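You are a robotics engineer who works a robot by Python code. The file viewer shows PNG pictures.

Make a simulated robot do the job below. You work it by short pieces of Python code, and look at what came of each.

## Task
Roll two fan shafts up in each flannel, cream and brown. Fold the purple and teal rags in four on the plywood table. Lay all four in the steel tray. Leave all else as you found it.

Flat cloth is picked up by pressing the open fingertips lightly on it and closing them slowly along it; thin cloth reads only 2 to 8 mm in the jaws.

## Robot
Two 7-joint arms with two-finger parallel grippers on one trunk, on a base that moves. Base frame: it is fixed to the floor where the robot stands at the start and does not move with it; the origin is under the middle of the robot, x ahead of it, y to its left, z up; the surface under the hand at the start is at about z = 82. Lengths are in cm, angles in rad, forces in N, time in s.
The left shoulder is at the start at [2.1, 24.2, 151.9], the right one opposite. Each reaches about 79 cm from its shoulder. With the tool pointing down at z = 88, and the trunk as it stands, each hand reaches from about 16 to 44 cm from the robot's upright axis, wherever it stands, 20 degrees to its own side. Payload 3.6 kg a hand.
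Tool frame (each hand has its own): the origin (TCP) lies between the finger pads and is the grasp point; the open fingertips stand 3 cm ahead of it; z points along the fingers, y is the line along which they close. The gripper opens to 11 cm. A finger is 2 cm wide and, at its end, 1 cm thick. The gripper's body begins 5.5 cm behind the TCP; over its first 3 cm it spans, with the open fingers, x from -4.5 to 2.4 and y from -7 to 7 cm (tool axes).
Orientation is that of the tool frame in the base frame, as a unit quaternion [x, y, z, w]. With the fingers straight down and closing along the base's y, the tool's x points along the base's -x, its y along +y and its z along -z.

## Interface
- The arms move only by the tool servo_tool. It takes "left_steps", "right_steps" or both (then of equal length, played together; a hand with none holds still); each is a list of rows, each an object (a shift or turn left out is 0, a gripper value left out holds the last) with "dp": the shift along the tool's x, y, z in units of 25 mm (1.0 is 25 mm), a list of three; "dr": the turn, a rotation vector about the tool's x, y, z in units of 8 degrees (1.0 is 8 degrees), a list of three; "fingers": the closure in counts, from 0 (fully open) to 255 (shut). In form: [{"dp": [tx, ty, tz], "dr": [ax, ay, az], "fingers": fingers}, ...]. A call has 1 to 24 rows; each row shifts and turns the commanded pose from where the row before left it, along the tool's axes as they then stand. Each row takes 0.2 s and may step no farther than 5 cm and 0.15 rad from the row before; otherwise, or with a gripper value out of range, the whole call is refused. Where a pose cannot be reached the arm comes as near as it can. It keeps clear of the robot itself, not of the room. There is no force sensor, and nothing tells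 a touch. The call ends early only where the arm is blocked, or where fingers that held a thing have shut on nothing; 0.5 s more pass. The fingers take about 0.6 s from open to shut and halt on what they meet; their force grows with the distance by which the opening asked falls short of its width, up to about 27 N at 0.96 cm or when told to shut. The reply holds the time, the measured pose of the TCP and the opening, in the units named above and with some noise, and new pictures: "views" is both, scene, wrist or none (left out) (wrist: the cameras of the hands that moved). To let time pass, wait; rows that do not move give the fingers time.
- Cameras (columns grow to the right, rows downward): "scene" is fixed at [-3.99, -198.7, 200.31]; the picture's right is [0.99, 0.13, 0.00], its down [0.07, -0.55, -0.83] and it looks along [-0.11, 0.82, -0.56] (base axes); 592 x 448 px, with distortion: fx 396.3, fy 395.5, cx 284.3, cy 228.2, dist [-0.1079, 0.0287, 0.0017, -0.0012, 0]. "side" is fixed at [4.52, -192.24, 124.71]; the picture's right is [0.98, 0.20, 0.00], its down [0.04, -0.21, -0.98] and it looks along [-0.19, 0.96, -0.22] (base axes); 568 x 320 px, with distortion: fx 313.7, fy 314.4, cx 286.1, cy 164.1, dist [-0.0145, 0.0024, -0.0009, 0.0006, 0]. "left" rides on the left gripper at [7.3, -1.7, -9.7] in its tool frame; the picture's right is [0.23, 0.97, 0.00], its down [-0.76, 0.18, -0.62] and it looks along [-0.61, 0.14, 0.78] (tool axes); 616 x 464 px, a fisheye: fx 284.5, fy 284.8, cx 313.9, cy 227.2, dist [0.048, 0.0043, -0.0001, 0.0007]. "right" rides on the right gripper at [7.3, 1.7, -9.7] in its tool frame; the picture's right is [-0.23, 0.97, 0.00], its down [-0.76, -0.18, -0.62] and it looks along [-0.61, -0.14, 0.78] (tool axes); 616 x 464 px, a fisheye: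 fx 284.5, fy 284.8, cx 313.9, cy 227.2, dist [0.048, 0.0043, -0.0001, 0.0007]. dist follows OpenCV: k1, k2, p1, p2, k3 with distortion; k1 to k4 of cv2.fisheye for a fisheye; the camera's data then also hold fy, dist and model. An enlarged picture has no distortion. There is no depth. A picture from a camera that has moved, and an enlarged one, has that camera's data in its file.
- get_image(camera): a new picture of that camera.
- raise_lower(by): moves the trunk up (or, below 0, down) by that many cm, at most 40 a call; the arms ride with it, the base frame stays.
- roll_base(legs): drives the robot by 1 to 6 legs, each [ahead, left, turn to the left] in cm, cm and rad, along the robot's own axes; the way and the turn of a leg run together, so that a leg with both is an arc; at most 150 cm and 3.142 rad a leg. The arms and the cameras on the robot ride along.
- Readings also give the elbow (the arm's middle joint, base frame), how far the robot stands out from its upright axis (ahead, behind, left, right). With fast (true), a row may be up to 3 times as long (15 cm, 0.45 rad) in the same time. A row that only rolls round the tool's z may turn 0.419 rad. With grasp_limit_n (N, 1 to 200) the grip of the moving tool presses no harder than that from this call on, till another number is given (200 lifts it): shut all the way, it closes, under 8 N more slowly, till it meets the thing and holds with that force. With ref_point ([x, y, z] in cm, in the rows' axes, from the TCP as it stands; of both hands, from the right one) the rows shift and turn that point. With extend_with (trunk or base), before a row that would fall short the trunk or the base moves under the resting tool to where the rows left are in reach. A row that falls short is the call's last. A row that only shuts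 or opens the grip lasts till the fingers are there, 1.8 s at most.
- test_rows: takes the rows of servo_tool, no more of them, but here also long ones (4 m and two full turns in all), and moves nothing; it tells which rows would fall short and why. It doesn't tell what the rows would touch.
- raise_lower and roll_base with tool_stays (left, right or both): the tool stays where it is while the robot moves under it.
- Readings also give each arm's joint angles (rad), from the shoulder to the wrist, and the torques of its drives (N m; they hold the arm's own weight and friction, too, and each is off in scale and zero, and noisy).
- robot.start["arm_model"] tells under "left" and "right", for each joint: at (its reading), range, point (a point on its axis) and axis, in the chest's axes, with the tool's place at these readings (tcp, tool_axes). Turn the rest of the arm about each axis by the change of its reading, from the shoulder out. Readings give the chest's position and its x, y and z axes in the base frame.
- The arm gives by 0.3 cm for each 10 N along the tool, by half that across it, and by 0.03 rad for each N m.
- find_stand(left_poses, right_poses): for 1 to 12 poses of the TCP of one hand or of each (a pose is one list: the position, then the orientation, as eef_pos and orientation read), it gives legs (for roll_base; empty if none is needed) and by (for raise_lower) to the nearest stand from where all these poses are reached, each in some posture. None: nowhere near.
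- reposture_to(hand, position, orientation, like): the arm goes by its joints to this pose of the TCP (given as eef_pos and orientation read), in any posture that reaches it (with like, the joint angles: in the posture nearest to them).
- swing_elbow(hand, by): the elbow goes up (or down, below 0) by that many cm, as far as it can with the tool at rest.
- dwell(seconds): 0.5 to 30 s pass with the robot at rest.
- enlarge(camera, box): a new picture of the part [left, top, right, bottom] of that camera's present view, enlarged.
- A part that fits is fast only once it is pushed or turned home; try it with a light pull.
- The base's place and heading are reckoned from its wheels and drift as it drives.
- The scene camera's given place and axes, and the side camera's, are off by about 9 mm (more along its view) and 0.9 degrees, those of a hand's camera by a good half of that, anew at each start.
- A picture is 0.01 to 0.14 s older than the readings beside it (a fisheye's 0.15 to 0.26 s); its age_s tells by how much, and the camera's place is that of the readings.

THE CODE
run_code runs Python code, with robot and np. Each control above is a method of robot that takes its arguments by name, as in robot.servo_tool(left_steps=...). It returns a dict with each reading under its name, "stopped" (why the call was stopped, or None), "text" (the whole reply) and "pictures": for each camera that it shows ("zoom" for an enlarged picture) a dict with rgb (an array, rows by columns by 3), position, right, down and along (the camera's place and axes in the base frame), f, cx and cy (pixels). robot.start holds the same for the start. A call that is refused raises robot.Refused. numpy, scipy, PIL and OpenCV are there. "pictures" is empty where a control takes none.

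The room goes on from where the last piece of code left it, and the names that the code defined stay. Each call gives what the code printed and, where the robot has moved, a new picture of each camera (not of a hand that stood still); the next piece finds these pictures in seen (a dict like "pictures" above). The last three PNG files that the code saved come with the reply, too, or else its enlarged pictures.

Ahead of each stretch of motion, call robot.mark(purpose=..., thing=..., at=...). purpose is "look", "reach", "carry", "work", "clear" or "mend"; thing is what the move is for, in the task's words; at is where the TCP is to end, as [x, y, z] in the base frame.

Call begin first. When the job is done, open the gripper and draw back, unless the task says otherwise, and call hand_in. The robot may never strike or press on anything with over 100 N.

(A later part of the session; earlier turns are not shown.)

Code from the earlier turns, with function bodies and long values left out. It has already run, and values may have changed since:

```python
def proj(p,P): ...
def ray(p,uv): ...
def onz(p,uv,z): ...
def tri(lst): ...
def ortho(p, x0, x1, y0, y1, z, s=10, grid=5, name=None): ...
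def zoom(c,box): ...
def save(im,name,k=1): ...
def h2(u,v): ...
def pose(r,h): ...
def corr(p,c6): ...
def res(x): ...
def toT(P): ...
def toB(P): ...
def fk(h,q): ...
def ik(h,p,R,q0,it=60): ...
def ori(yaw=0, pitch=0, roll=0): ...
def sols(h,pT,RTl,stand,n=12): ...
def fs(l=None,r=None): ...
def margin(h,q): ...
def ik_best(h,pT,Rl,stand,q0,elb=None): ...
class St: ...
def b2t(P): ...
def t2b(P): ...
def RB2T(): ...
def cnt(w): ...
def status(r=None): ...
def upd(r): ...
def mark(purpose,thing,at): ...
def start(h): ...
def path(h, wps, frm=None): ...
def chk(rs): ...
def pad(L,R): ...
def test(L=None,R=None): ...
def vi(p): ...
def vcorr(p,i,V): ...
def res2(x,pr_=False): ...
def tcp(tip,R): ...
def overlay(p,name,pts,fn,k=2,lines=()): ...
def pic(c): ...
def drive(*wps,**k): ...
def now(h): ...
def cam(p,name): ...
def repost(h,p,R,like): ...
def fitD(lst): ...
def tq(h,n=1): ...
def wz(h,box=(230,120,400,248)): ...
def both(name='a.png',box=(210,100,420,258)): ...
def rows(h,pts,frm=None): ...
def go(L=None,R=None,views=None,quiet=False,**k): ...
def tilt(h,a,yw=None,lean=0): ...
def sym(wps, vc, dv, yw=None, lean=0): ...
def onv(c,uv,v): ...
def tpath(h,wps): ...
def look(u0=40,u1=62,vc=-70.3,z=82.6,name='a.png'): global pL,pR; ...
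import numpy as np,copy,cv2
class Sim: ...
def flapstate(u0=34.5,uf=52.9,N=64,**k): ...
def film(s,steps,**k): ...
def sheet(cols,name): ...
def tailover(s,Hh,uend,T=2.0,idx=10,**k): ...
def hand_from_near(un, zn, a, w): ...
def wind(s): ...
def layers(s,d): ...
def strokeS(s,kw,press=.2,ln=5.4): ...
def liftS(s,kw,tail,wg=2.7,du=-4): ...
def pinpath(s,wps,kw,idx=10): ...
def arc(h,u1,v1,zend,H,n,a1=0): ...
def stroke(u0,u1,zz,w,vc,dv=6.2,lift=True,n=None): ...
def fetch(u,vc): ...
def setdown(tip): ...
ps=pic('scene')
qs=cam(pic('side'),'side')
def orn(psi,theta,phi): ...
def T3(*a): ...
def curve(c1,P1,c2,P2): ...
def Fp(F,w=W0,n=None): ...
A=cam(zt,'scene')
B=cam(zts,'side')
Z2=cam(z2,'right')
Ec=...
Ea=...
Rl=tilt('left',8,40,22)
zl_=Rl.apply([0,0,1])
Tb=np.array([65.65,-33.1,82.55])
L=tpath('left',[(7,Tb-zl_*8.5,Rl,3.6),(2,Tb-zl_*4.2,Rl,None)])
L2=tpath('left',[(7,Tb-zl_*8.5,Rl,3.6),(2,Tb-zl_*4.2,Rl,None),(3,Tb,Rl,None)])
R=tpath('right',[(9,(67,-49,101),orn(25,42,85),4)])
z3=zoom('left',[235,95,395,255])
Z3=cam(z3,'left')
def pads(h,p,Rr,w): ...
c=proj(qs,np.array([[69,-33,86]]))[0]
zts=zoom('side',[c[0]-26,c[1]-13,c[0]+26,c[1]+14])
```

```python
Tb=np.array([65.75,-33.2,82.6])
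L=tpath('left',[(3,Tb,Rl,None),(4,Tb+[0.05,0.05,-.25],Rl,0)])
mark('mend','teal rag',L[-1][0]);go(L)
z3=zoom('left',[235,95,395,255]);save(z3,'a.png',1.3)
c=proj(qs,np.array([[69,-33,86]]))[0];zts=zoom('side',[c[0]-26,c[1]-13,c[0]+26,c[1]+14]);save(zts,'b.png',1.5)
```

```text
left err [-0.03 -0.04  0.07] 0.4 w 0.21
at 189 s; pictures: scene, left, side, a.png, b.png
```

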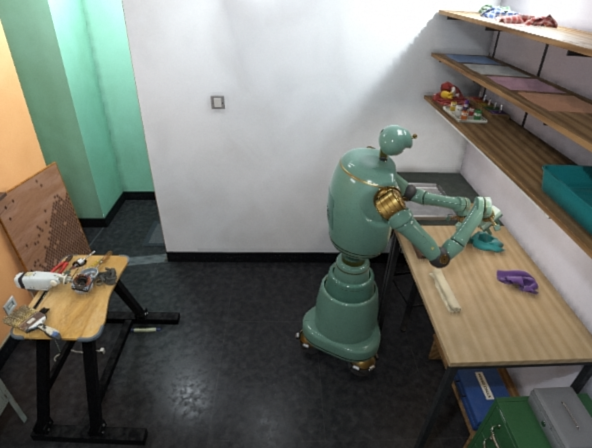

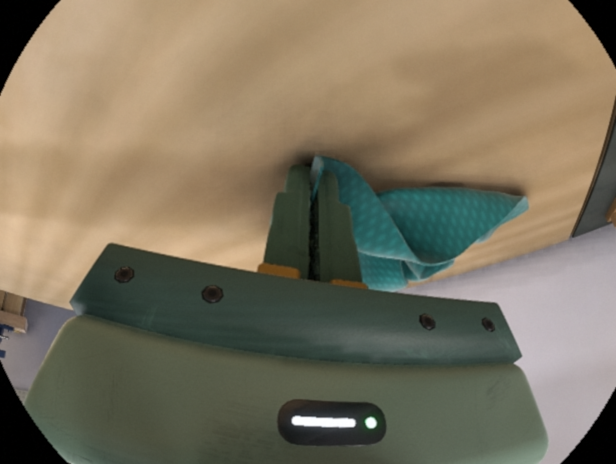

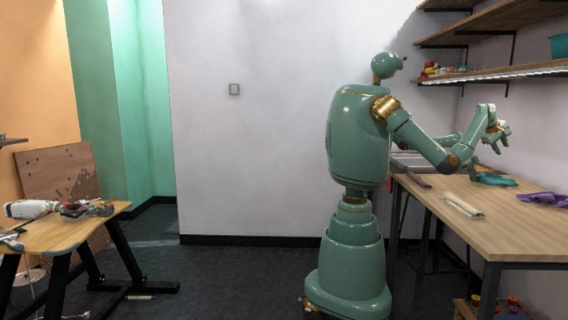

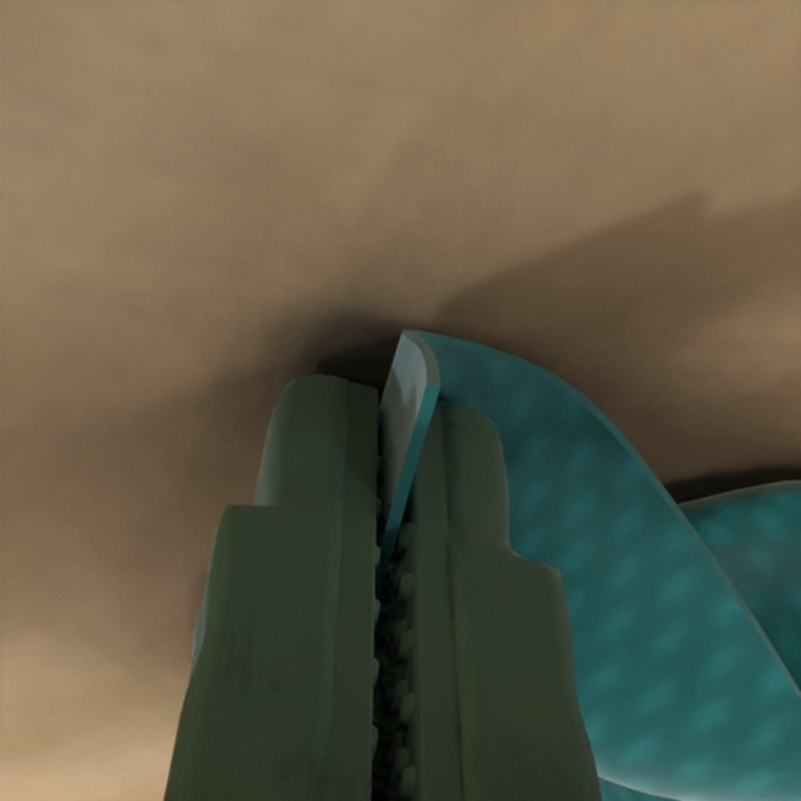

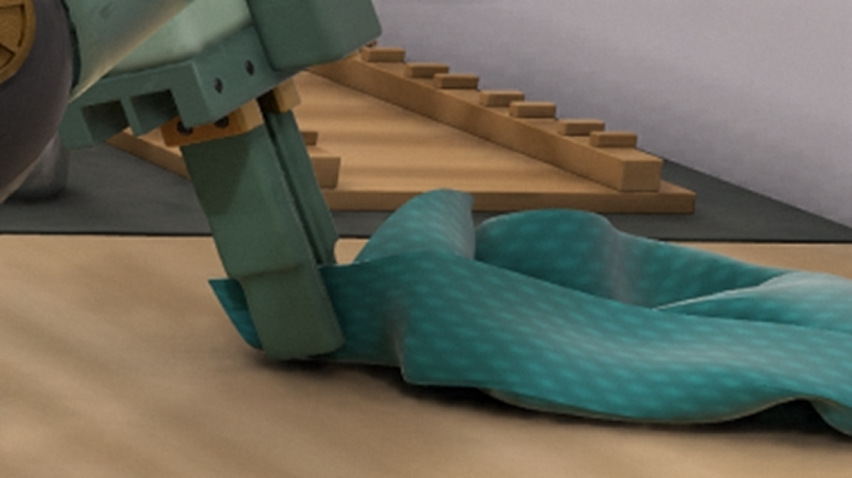

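```python
L=tpath('left',[(4,(64.5,-32.5,89.5),tilt('left',10,34,18),None),(7,(58.5,-29.5,105),tilt('left',22,8,8),None),(6,(52,-26,117),tilt('left',32,-15,0),None)])
R=tpath('right',[(17,(54,-53,99),orn(55,50,20),5)])
print(chk(rows('left',L)),chk(rows('right',R)))
t=robot.test_rows(left_steps=rows('left',L),right_steps=rows('right',R))['text'];print(t)
def views(P,r=48,k=1.5):
    global A,B
    c=proj(qs,np.array([P]))[0];z=zoom('side',[c[0]-r,c[1]-r*.9,min(c[0]+r,567),c[1]+r*.9]);B=cam(z,'side');save(z,'a.png',k)
    c=proj(cam(ps,'scene'),np.array([P]))[0];z=zoom('scene',[c[0]-r,c[1]-r*.9,min(c[0]+r,591),c[1]+r*.9]);A=cam(z,'scene');save(z,'b.png',k)
if 'every row' in t:
    mark('work','teal rag',L[-1][0]);go(L,R);status();views([54,-30,100],42,2)
```

```text
(np.float64(2.55), np.float64(0.069)) (np.float64(0.82), np.float64(0.051))
every row is in reach
left err [-0.08  0.04 -0.  ] 0.4 w 0.21
right err [-0.08  0.    0.12] 0.1 w 4.9
left [ 50.38 -25.55 119.54] z [ 0.52 -0.14 -0.85] y [ 0.82 -0.21  0.53] w 0.21 q [ 1.76  0.49 -1.02  2.09  2.27 -2.44  0.58] tq [12.2  -1.13  5.78 -1.75 -0.58 -0.27  0.  ] elb [ 41.   3. 122.]
right [ 52.6  -54.88 101.05] z [ 0.44  0.63 -0.64] y [-0.89  0.36 -0.26] w 4.9 q [ 0.47  0.5   0.02  2.16  1.8  -1.97 -0.08] tq [10.31  6.42  2.9   4.51  0.32  0.62  0.05] elb [ 24. -73.  94.]
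base [  5.21 -33.7 ] -0.003 chest [ 10.53 -33.69 119.16] [ 0.98  0.13 -0.14] stopped None t 193.2
at 194 s; pictures: scene, right, left, side, a.png, b.png
```

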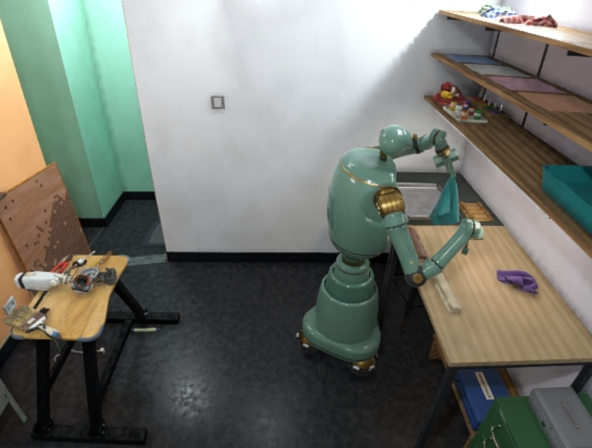

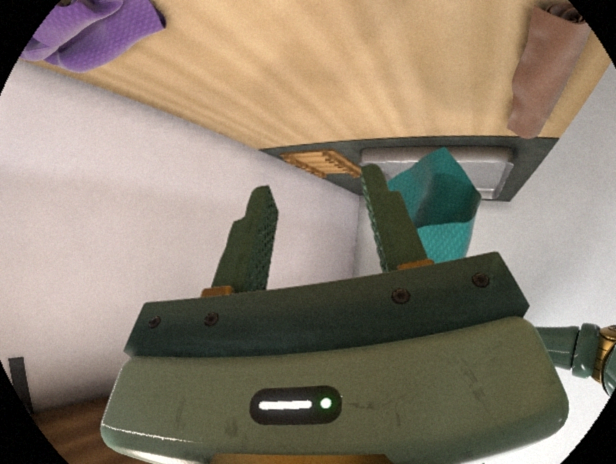

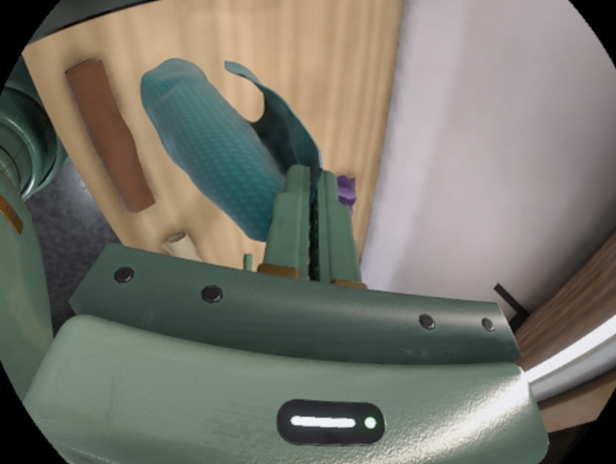

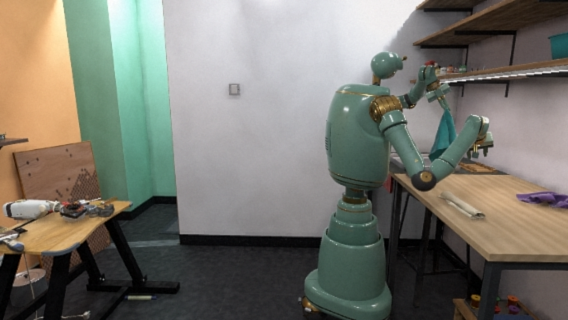

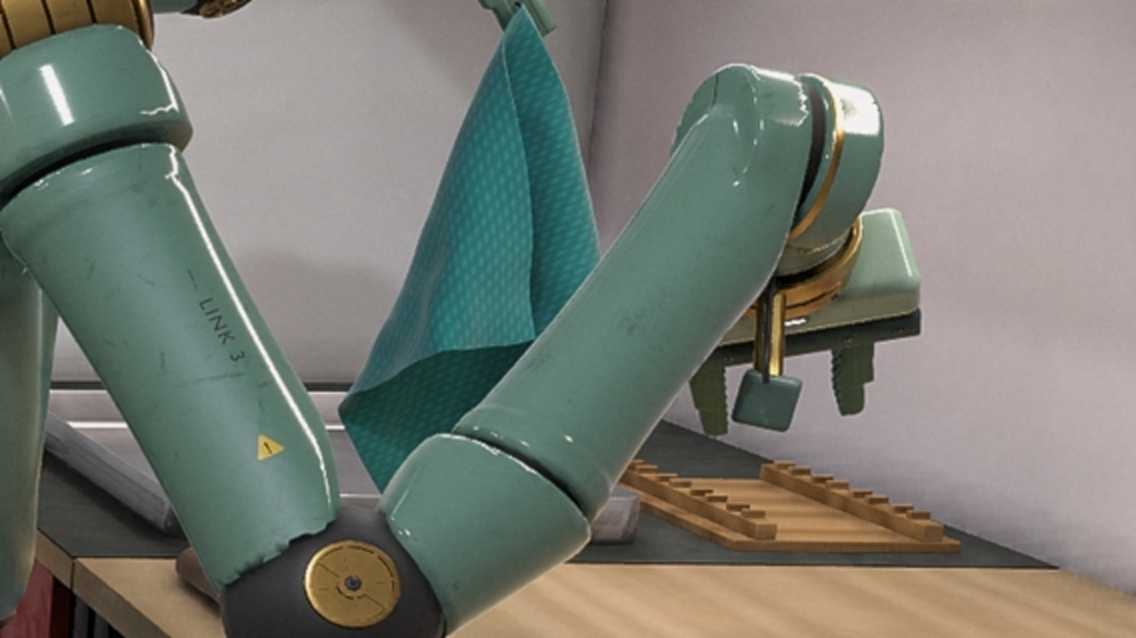

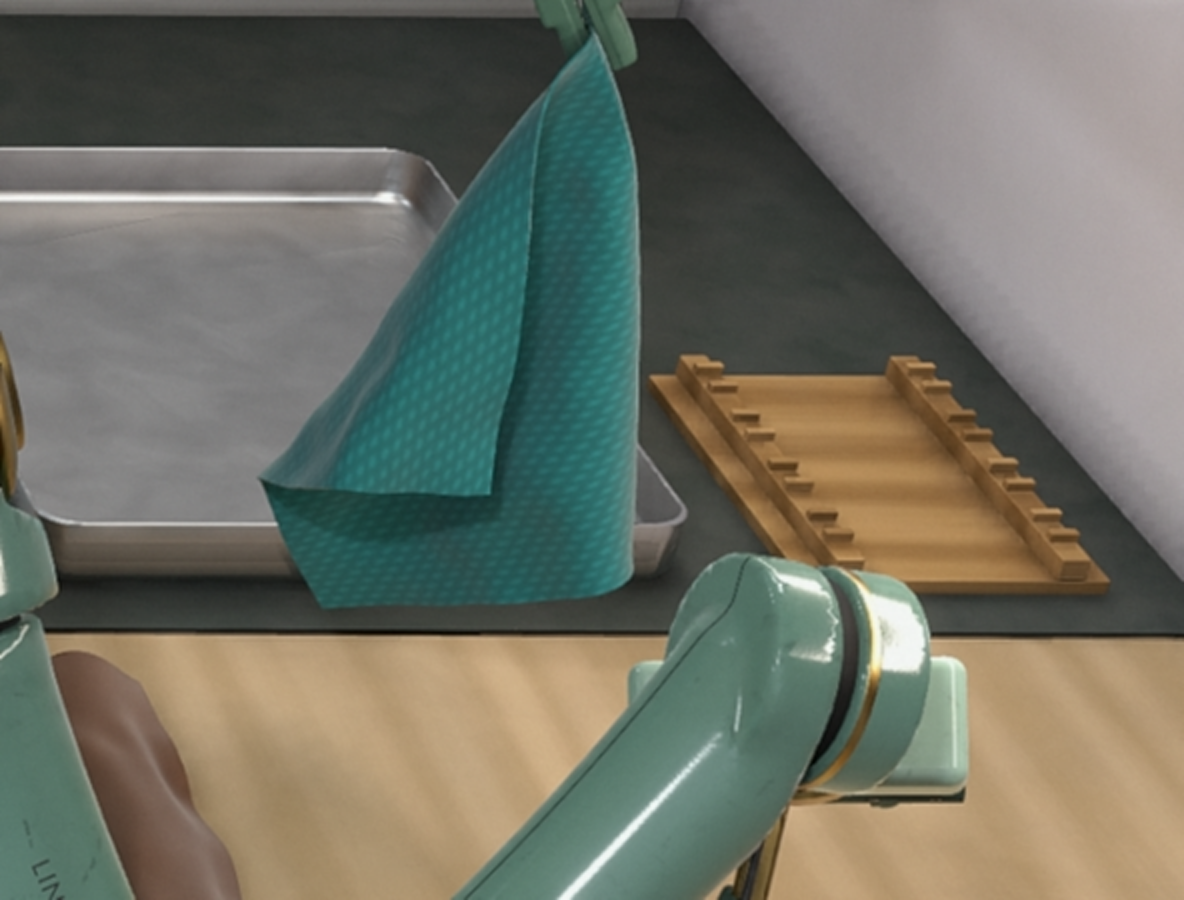

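```python
views([50,-28,102],36,2)
zr=zoom('right',[365,135,505,275]);Zr=cam(zr,'right');zl=zoom('left',[120,40,340,250]);Zl=cam(zl,'left')
save(np.hstack([zl['rgb'],zr['rgb']]),'c.png')
```

```text
at 199 s; pictures: a.png, b.png, c.png
```

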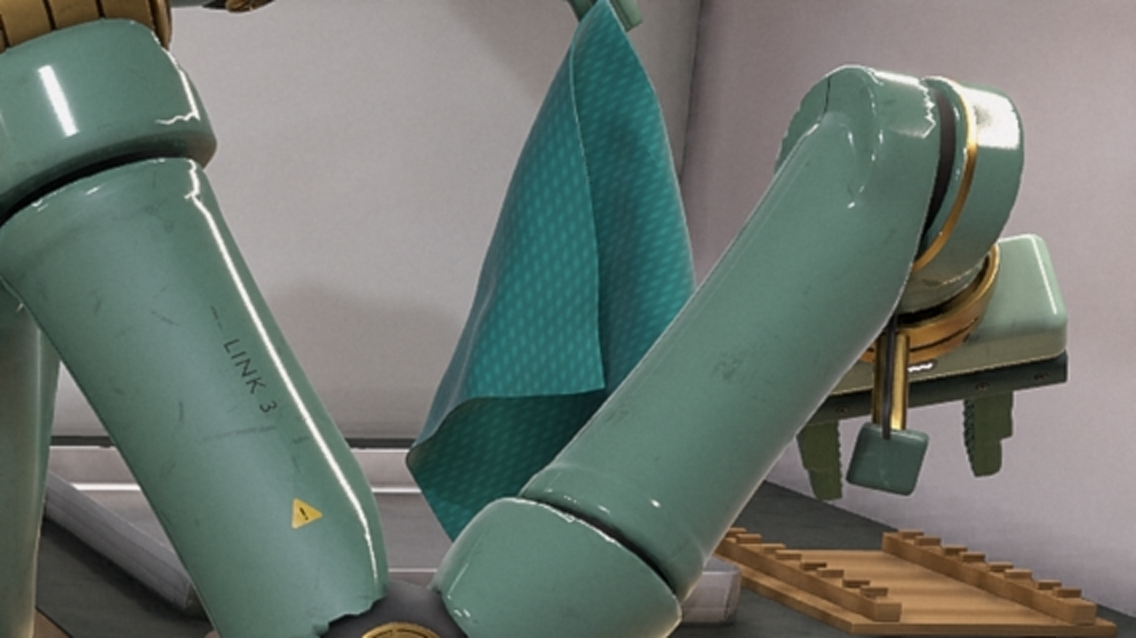

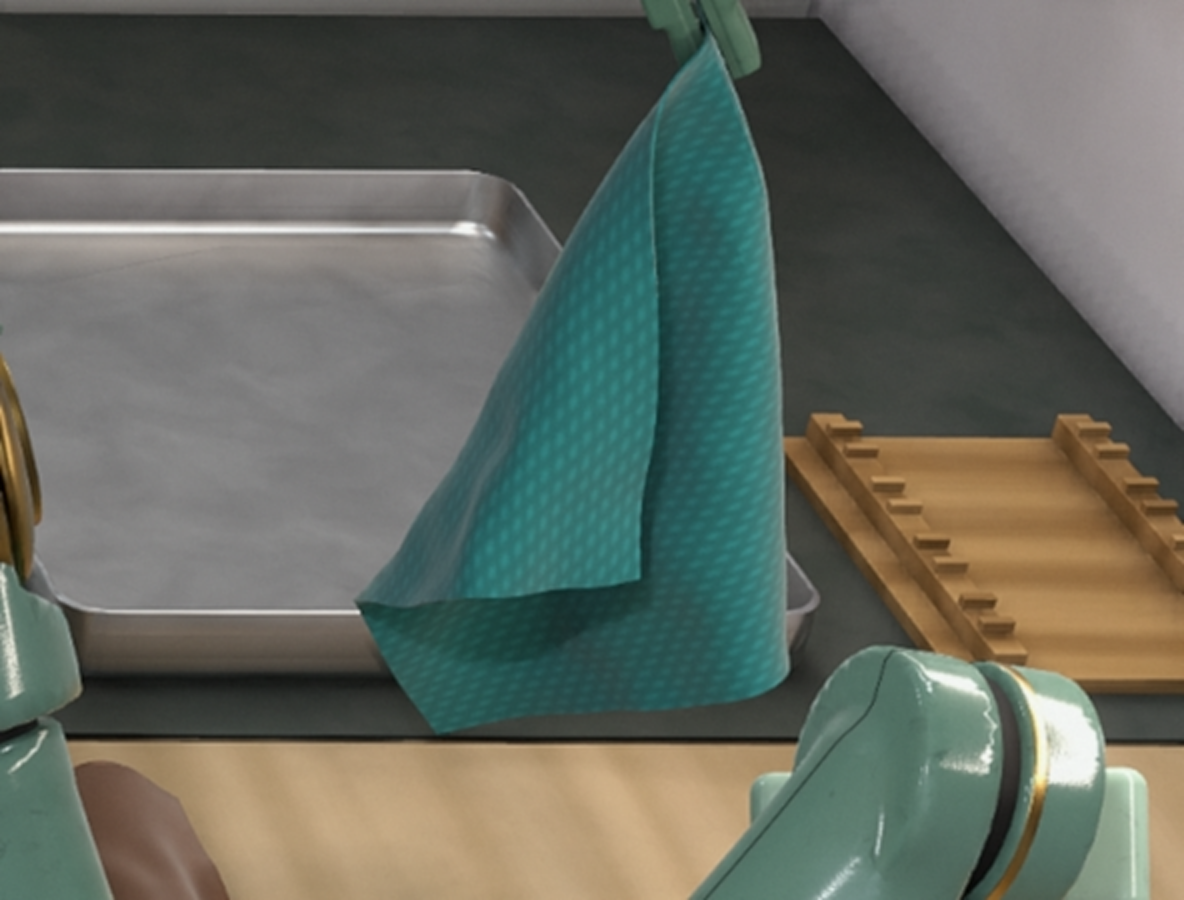

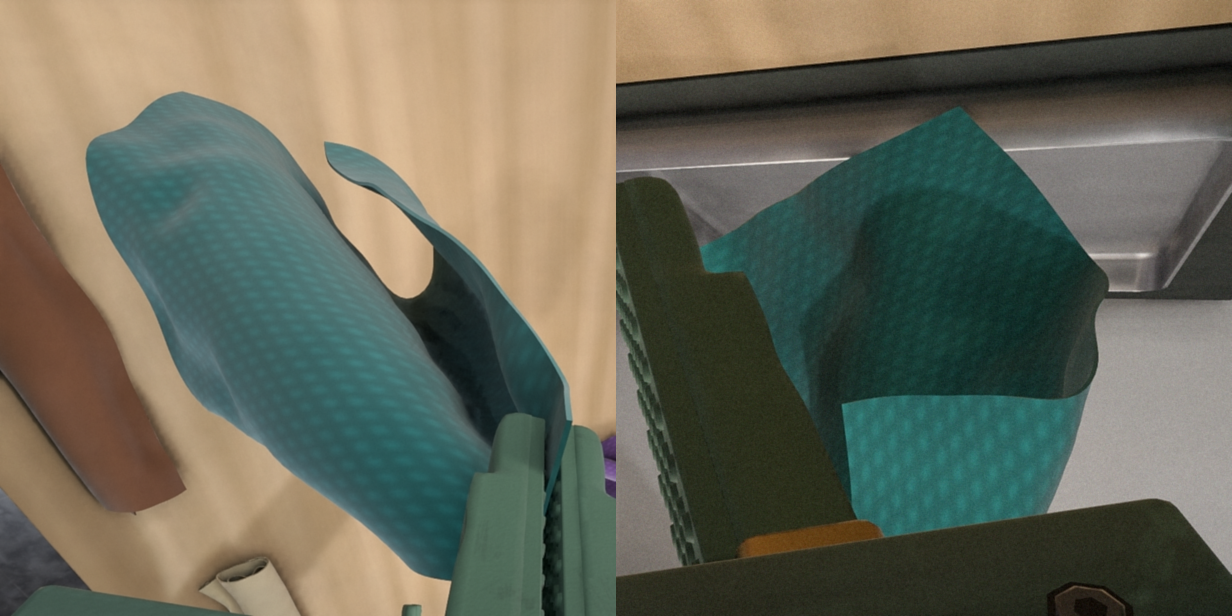

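```python
def T4(*a):
    r=tri([(c,uv) for c,uv in a]);return np.round(r[0],2),r[1]
print('a',T4((A,h2(640,580)),(B,h2(604,389)),(Zr,(843-616,403))))
print('d',T4((A,h2(438,735)),(Zr,(961-616,107))))
print('kink',T4((A,h2(357,603)),(B,h2(408,460)),(Zr,(1108-616,285))))
curve(A,[(580,587),(520,596),(460,600),(400,606)],B,[(604,389),(540,395),(470,398),(445,415),(430,440),(410,450)])
curve(A,[(642,500),(655,420),(658,300),(654,170)],B,[(604,389),(598,320),(598,230),(585,160),(572,80),(575,40)])
print('c',[T4((Zl,(325,143)),(A,h2(*uv))) for uv in[(700,500)]])
print(Zr['position'])
```

```text
a (array([ 50.93, -31.75,  99.22]), [0.32, 0.38, 0.06])
d (array([ 48.91, -23.86,  87.08]), [0.12, 0.12])
kink (array([ 43.73, -25.45,  94.23]), [0.13, 0.14, 0.09])
(580, 587) [ 48.87 -32.38  99.19] [0.01, 0.01]
(520, 596) [ 46.59 -32.78  99.05] [0.02, 0.02]
(460, 600) [ 44.37 -32.9   98.96] [0.0, 0.0]
(400, 606) [ 42.85 -31.5   97.84] [0.0, 0.0]
(642, 500) [ 54.2  -24.11  98.01] [0.11, 0.11]
(655, 420) [ 58.07 -15.66  96.66] [0.05, 0.05]
(658, 300) [ 54.55 -20.71 104.73] [0.0, 0.0]
(654, 170) [ 52.4  -22.18 110.96] [0.0, 0.0]
c [(array([ 54.72, -24.02,  97.76]), [1.74, 1.74])]
[ 45.95 -66.45 101.45]
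at 199 s; pictures: none, as the robot has not moved
```

```python
L=tpath('left',[(12,(52,-28,114.5),orn(-15,28,-172),None)])
Ra=orn(92,55,0)
R=tpath('right',[(12,(47.5,-38,101),Ra,5)])
R2=tpath('right',[(12,(47.5,-38,101),Ra,5),(4,(46,-24.5,96.5),Ra,None)])
test(L,R2)
p=L[-1][0];Rq=L[-1][1];print('cam',p+Rq.apply([7.3,-1.7,-9.7]),'wrist',p+Rq.apply([0,0,-20]))
```

```text
left 16 (np.float64(0.27), np.float64(0.119)) right 16 (np.float64(4.23), np.float64(0.043)) every row is in reach
cam [ 52.9  -25.45 129.  ] wrist [ 41.57 -25.21 134.81]
at 200 s; pictures: scene, side
```

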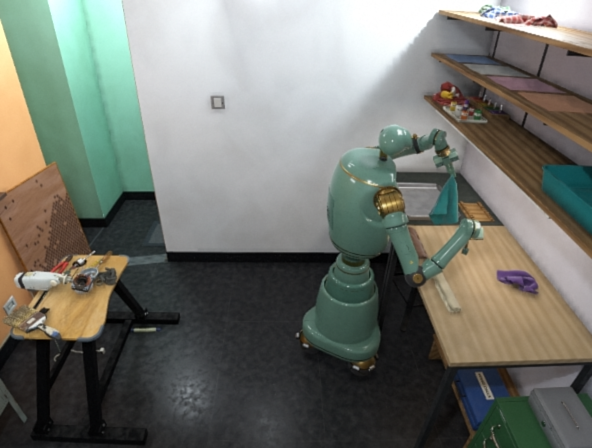

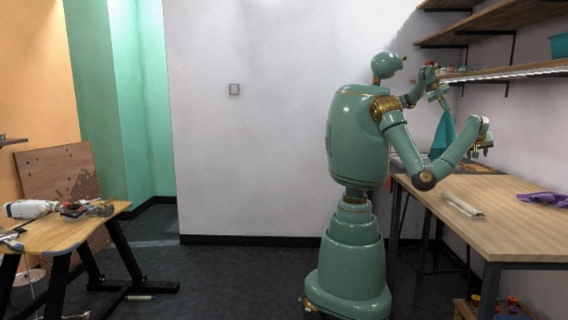

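```python
L=tpath('left',[(12,(51.5,-28,114),orn(-15,29,-172),None)])
R=tpath('right',[(12,(47.5,-39,100.5),Ra,5)])
mark('reach','teal rag',R[-1][0]);go(L,R);status()
views([50,-28,100],36,2)
pR=pic('right');save(pR,'c.png',1.5)
```

```text
left err [-0.08  0.01  0.01] 0.3 w 0.21
right err [-0.16  0.04  0.06] 0.2 w 4.9
left [ 50.02 -27.62 116.63] z [ 0.47 -0.13 -0.87] y [-0.13 -0.99  0.07] w 0.21 q [ 1.72  0.43 -1.06  2.08  2.24 -2.43 -0.82] tq [12.2  -0.06  6.57 -1.32 -0.69 -0.2   0.04] elb [ 42.   1. 121.]
right [ 47.43 -41.42 102.28] z [-0.03  0.82 -0.57] y [-1.   -0.03 -0.  ] w 4.9 q [ 0.67  0.4  -0.33  2.07  2.11 -1.99  0.04] tq [10.78  3.32  3.25  4.11  0.35  0.72  0.05] elb [ 29. -69.  95.]
base [  5.21 -33.7 ] -0.003 chest [ 10.57 -33.69 119.08] [ 0.98  0.13 -0.14] stopped None t 202.9
at 205 s; pictures: scene, right, left, side, a.png, b.png, c.png
```

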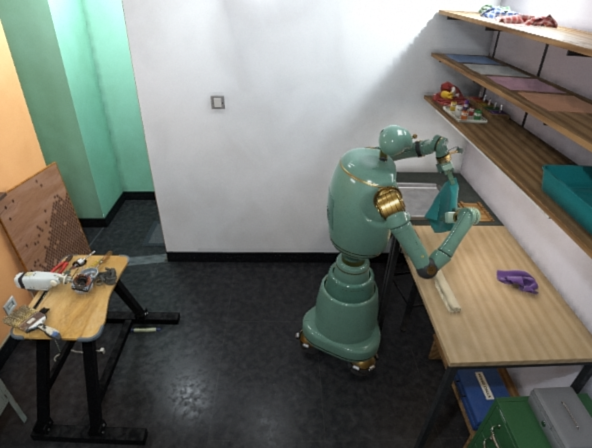

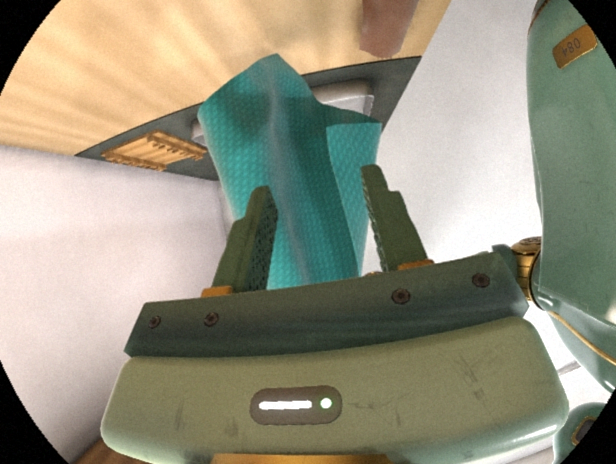

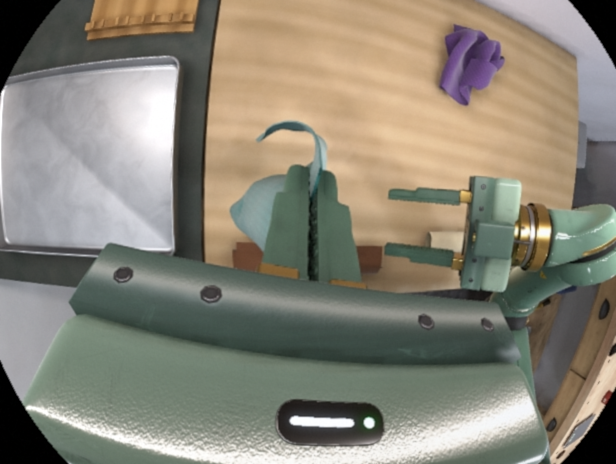

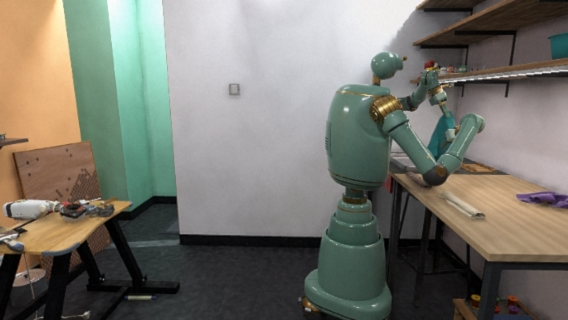

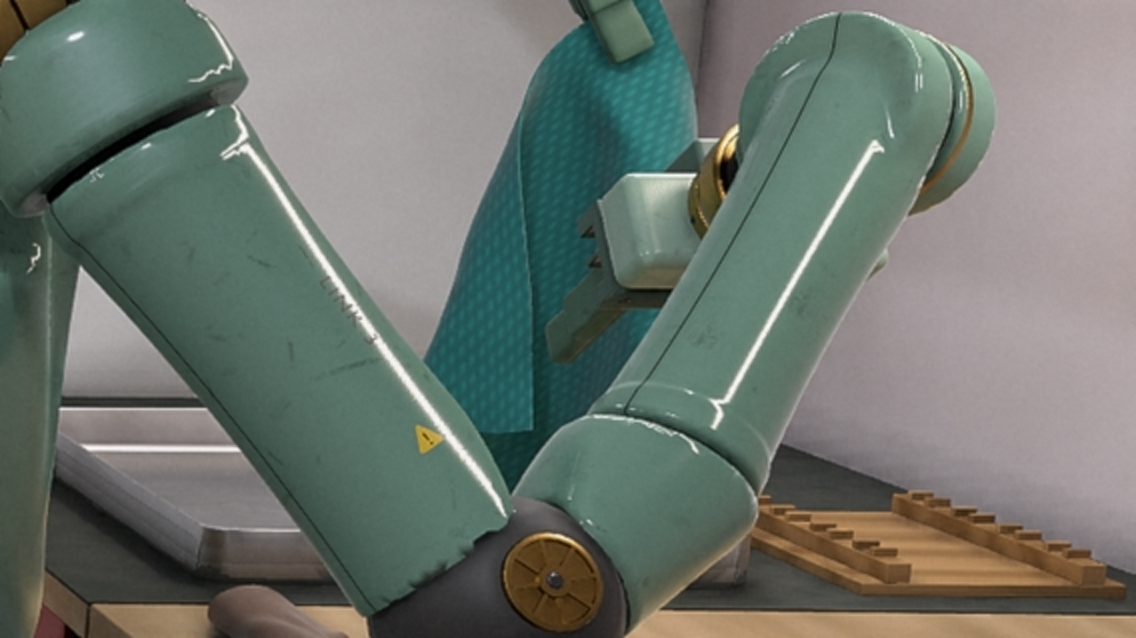

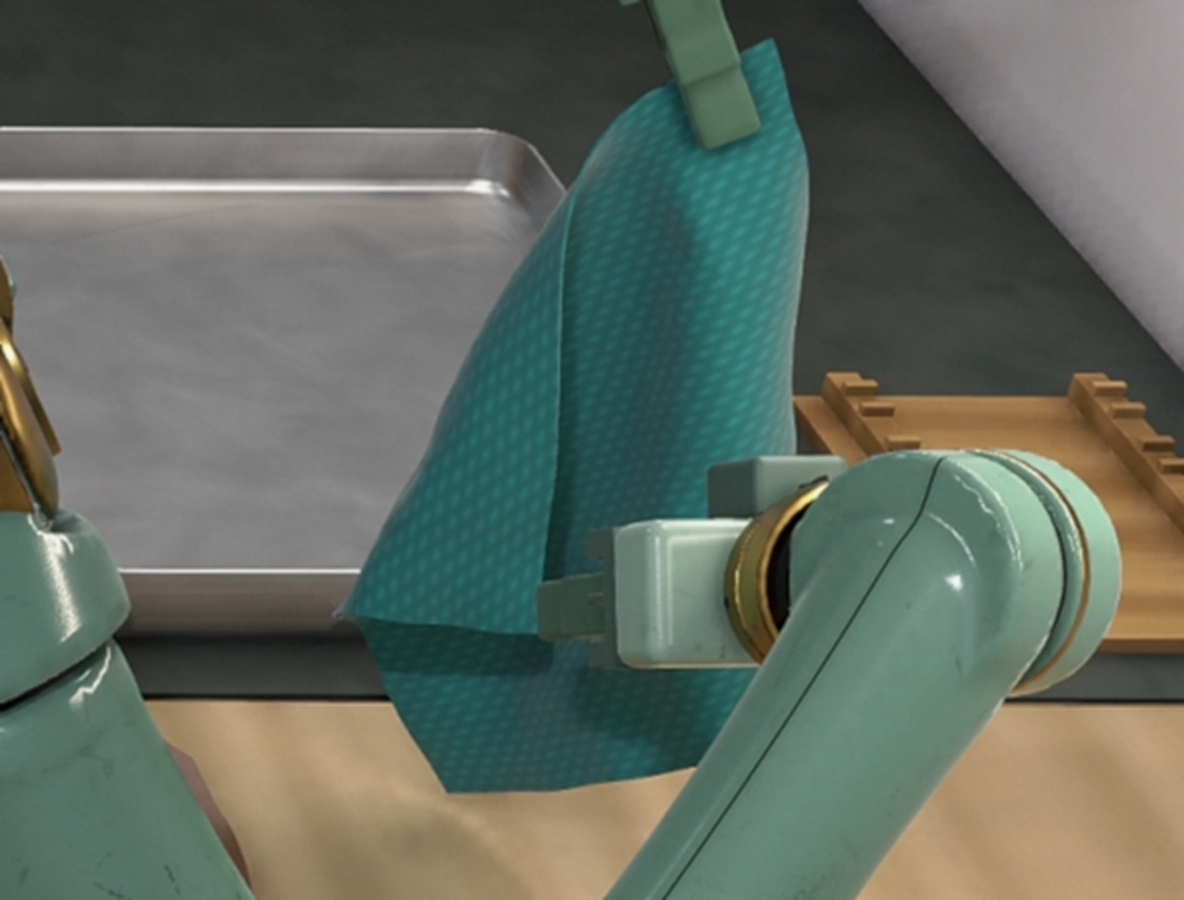

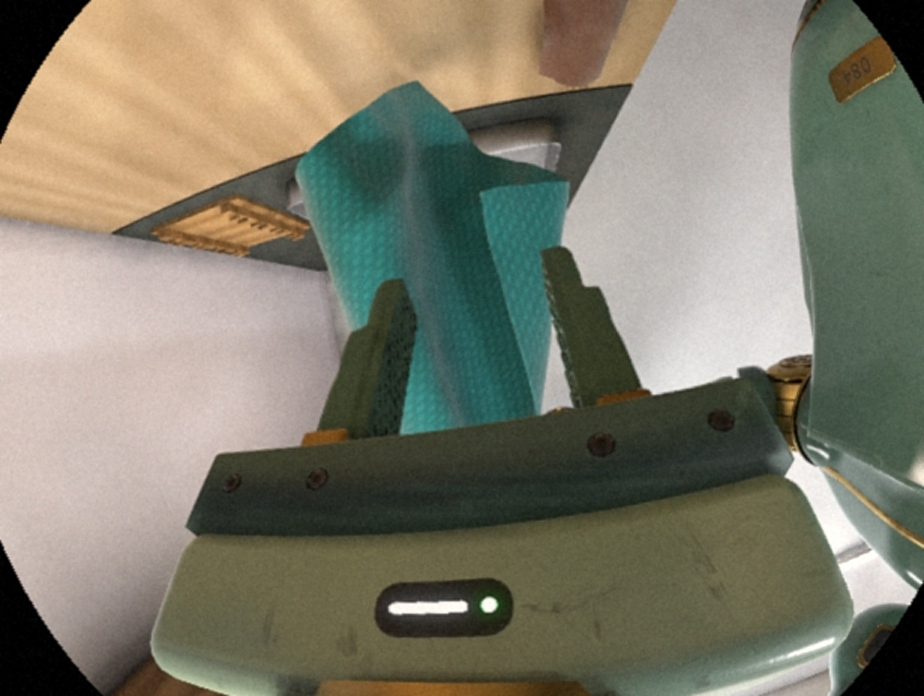

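```python
zr=zoom('right',[290,85,410,205]);Zr=cam(zr,'right');save(zr,'c.png',2)
c=proj(qs,np.array([[47,-27,96]]))[0];z=zoom('side',[c[0]-20,c[1]-12,c[0]+20,c[1]+12]);B=cam(z,'side');save(z,'a.png',2)
c=proj(cam(ps,'scene'),np.array([[47,-27,96]]))[0];z=zoom('scene',[c[0]-18,c[1]-14,c[0]+18,c[1]+14]);A=cam(z,'scene');save(z,'b.png',2)
zl=zoom('left',[215,110,365,260]);Zl=cam(zl,'left')
```

```text
at 207 s; pictures: c.png, a.png, b.png
```

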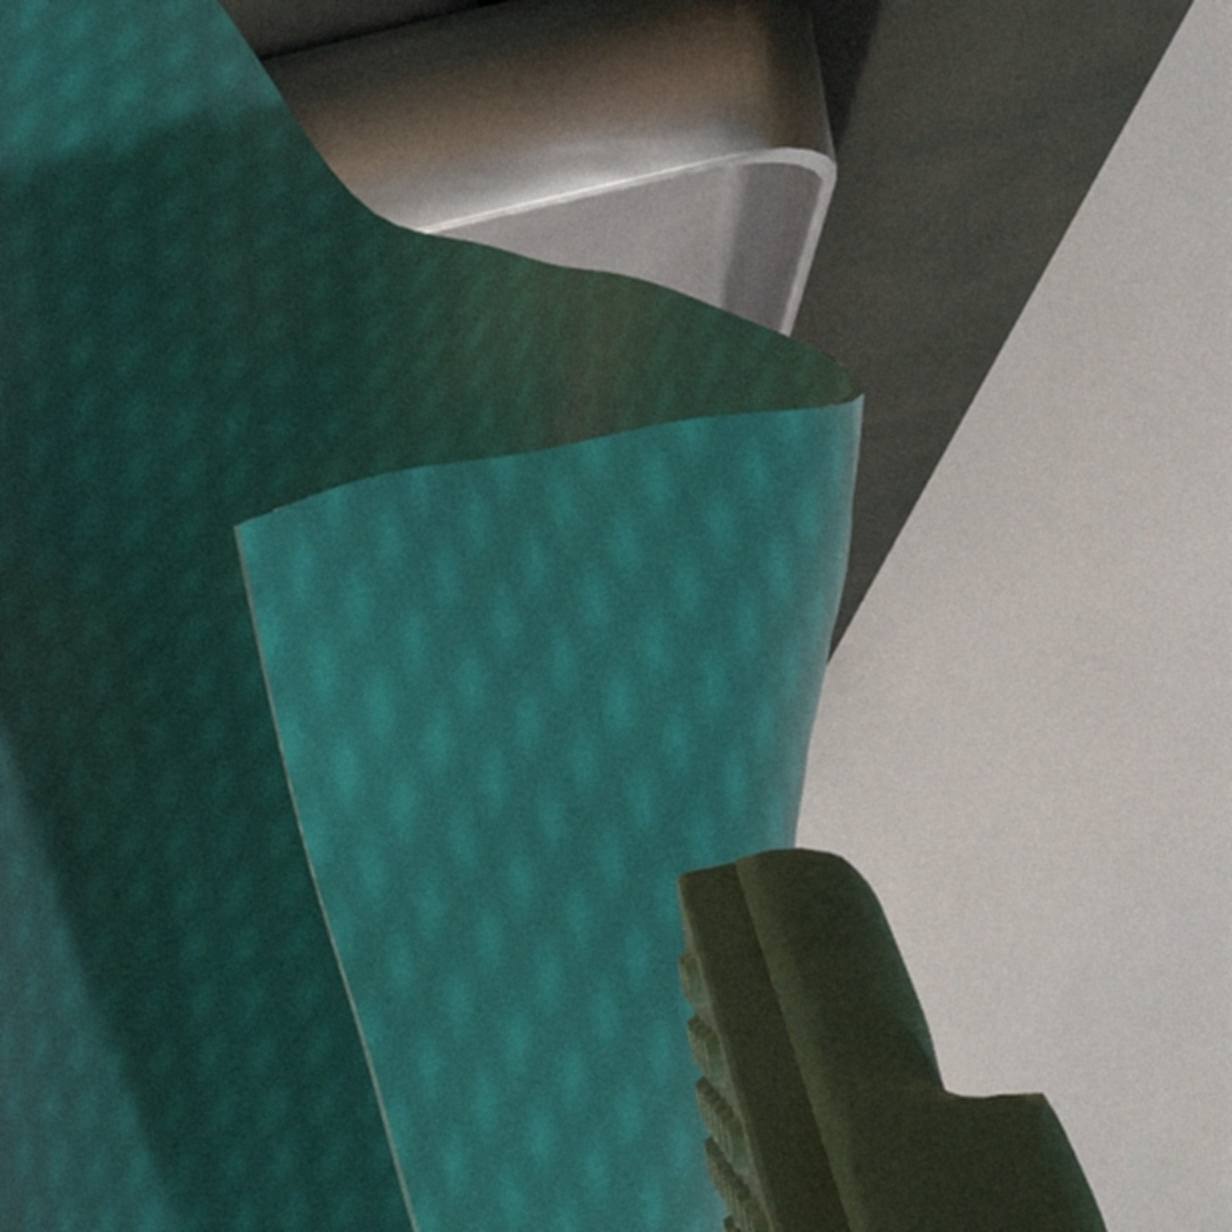

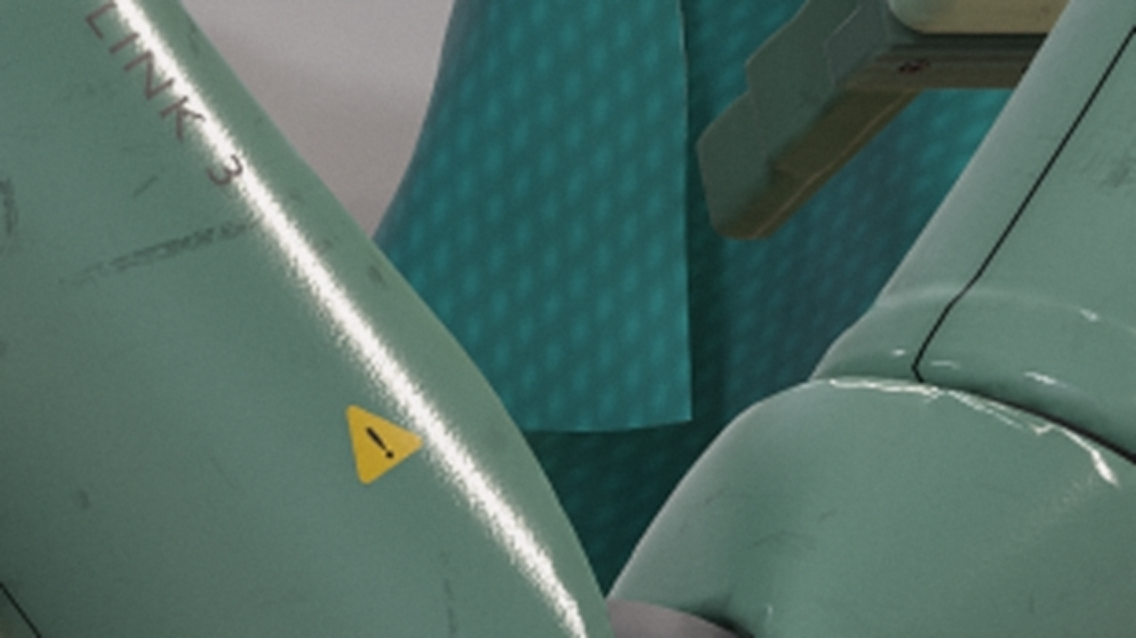

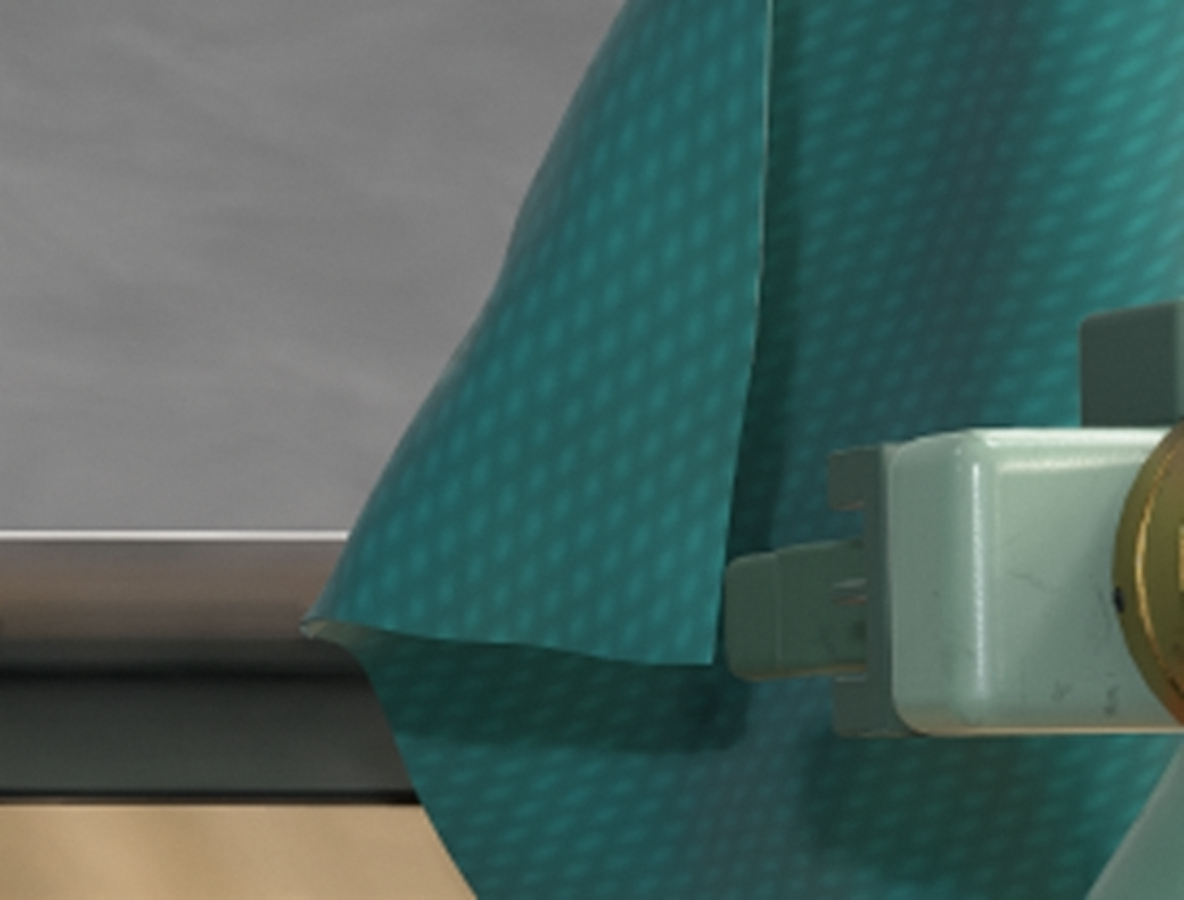

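```python
print('a',T3((Zr,(236,526)),(A,(712,663)),(B,(692,420))))
Ed=curve(Zr,[(330,490),(430,466),(560,447),(690,420),(830,405)],A,[(712,663),(640,662),(540,647),(440,636),(370,622),(320,617),(303,630)])
Eb=curve(Zr,[(270,690),(310,860),(360,1040),(410,1210)],A,[(712,663),(725,560),(742,430),(760,300),(765,150),(770,0)])
print(T3((Zr,(862,395)),(A,(303,630))))
save(zl,'a.png',1.5)
```

```text
a (array([ 47.39, -32.03,  95.13]), [0.07, 0.12, 0.06])
(330, 490) [ 46.48 -31.33  94.77] [0.01, 0.01]
(430, 466) [ 45.55 -30.56  94.51] [0.0, 0.0]
(560, 447) [ 44.34 -30.25  94.51] [0.0, 0.0]
(690, 420) [ 43.04 -29.46  94.28] [0.0, 0.0]
(830, 405) [ 41.68 -29.14  94.32] [0.0, 0.0]
(270, 690) [ 47.27 -32.22  96.58] [0.01, 0.01]
(310, 860) [ 47.2  -31.99  98.04] [0.01, 0.01]
(360, 1040) [ 47.05 -31.88  99.65] [0.0, 0.0]
(410, 1210) [ 46.88 -31.9  101.2 ] [0.0, 0.0]
(array([ 41.32, -29.17,  94.2 ]), [0.11, 0.11])
at 207 s; pictures: a.png
```

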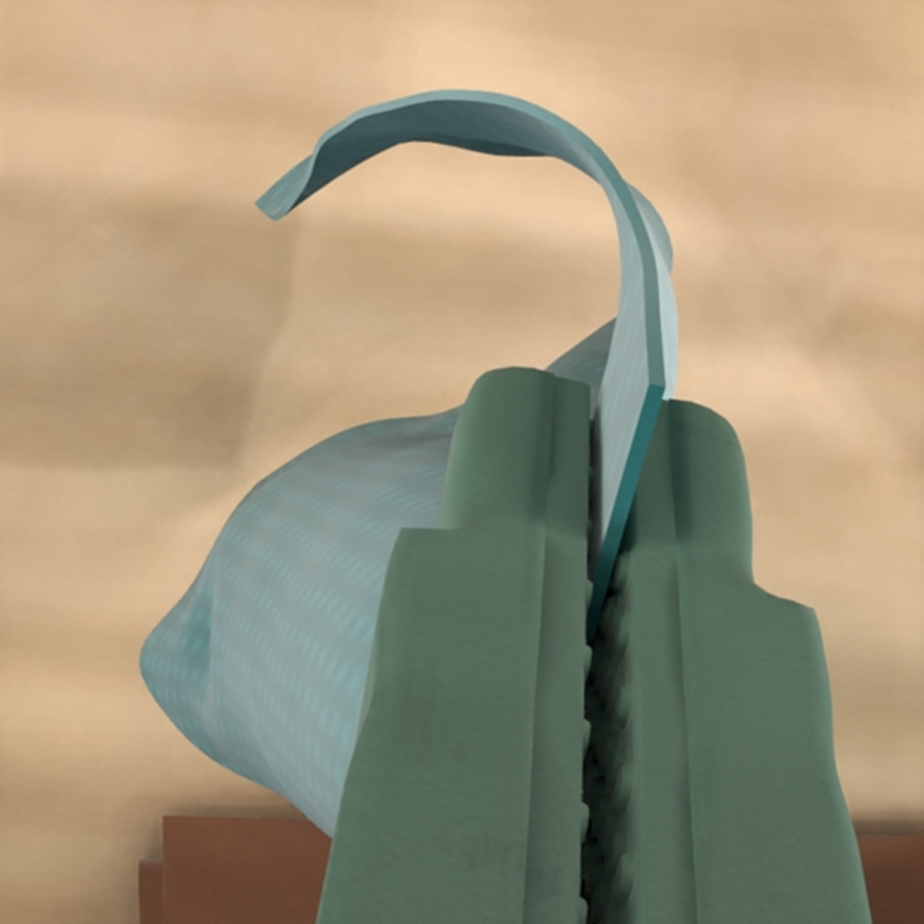

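```python
for ps_,th in[(115,65),(125,65),(120,75),(130,75),(140,70)]:
    Ra=orn(ps_,th,0);za=Ra.apply([0,0,1])
    E=np.array([47.0,-32.1,97.3])
    R=tpath('right',[(7,E-za*2.5,Ra,4),(4,E+za*3,Ra,None)])
    print(ps_,th,end=' ');test(None,R)
```

```text
115 65 right 11 (np.float64(1.61), np.float64(0.062)) every row is in reach
125 65 right 11 (np.float64(1.65), np.float64(0.086)) every row is in reach
120 75 right 11 (np.float64(1.64), np.float64(0.086)) every row is in reach
130 75 right 11 (np.float64(1.68), np.float64(0.107)) every row is in reach
140 70 right 11 (np.float64(1.73), np.float64(0.125)) right hand would fall short: row 7 (row 7: joint 5 at its end (1 is at the shoulder); short by 0.5 cm and 0.07 rad; another posture of the arm reaches the last pose; with extend_with the robot looks for a place from which the rows are in reach)
at 207 s; pictures: scene, side
```

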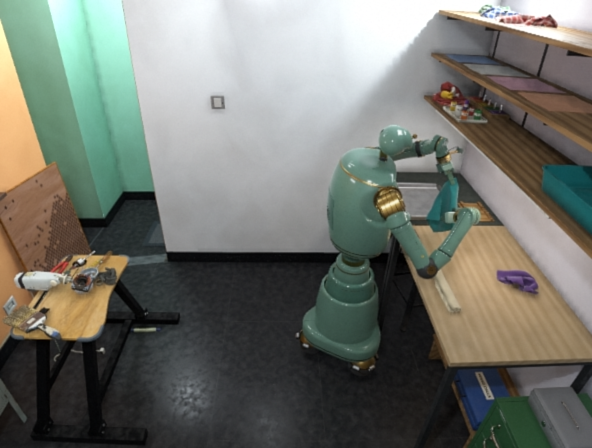

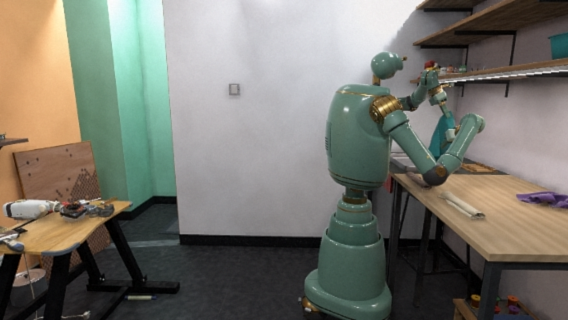

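```python
Ra=orn(125,74,0);za=Ra.apply([0,0,1]);E=np.array([46.95,-32.3,97.3])
R=tpath('right',[(7,E-za*1.8,Ra,4)])
mark('reach','teal rag',tcp(E+za*2.7,Ra));go(None,R);status()
zr=zoom('right',[250,120,400,270]);overlay(zr,'right',np.vstack([Ed,Eb]),'a.png',1.5,lines=pads('right',tcp(E+za*2.7,Ra),Ra,4));
```

```text
right err [-0.03 -0.04  0.08] 0.4 w 4.1
left [ 50.02 -27.62 116.63] z [ 0.47 -0.13 -0.87] y [-0.13 -0.99  0.07] w 0.21 q [ 1.72  0.43 -1.06  2.08  2.24 -2.43 -0.81] tq [12.11 -0.38  6.45 -1.53 -0.68 -0.24 -0.04] elb [ 42.   1. 121.]
right [ 49.56 -36.12  98.7 ] z [-0.55  0.79 -0.27] y [-0.82 -0.57 -0.  ] w 4.1 q [ 0.84  0.19 -0.49  1.37  2.65 -2.26 -0.46] tq [15.01  1.12  2.61  5.67  0.82  0.82  0.07] elb [ 34. -62.  97.]
base [  5.21 -33.7 ] -0.003 chest [ 10.56 -33.69 119.11] [ 0.98  0.13 -0.14] stopped None t 208.7
at 209 s; pictures: scene, right, side, a.png
```

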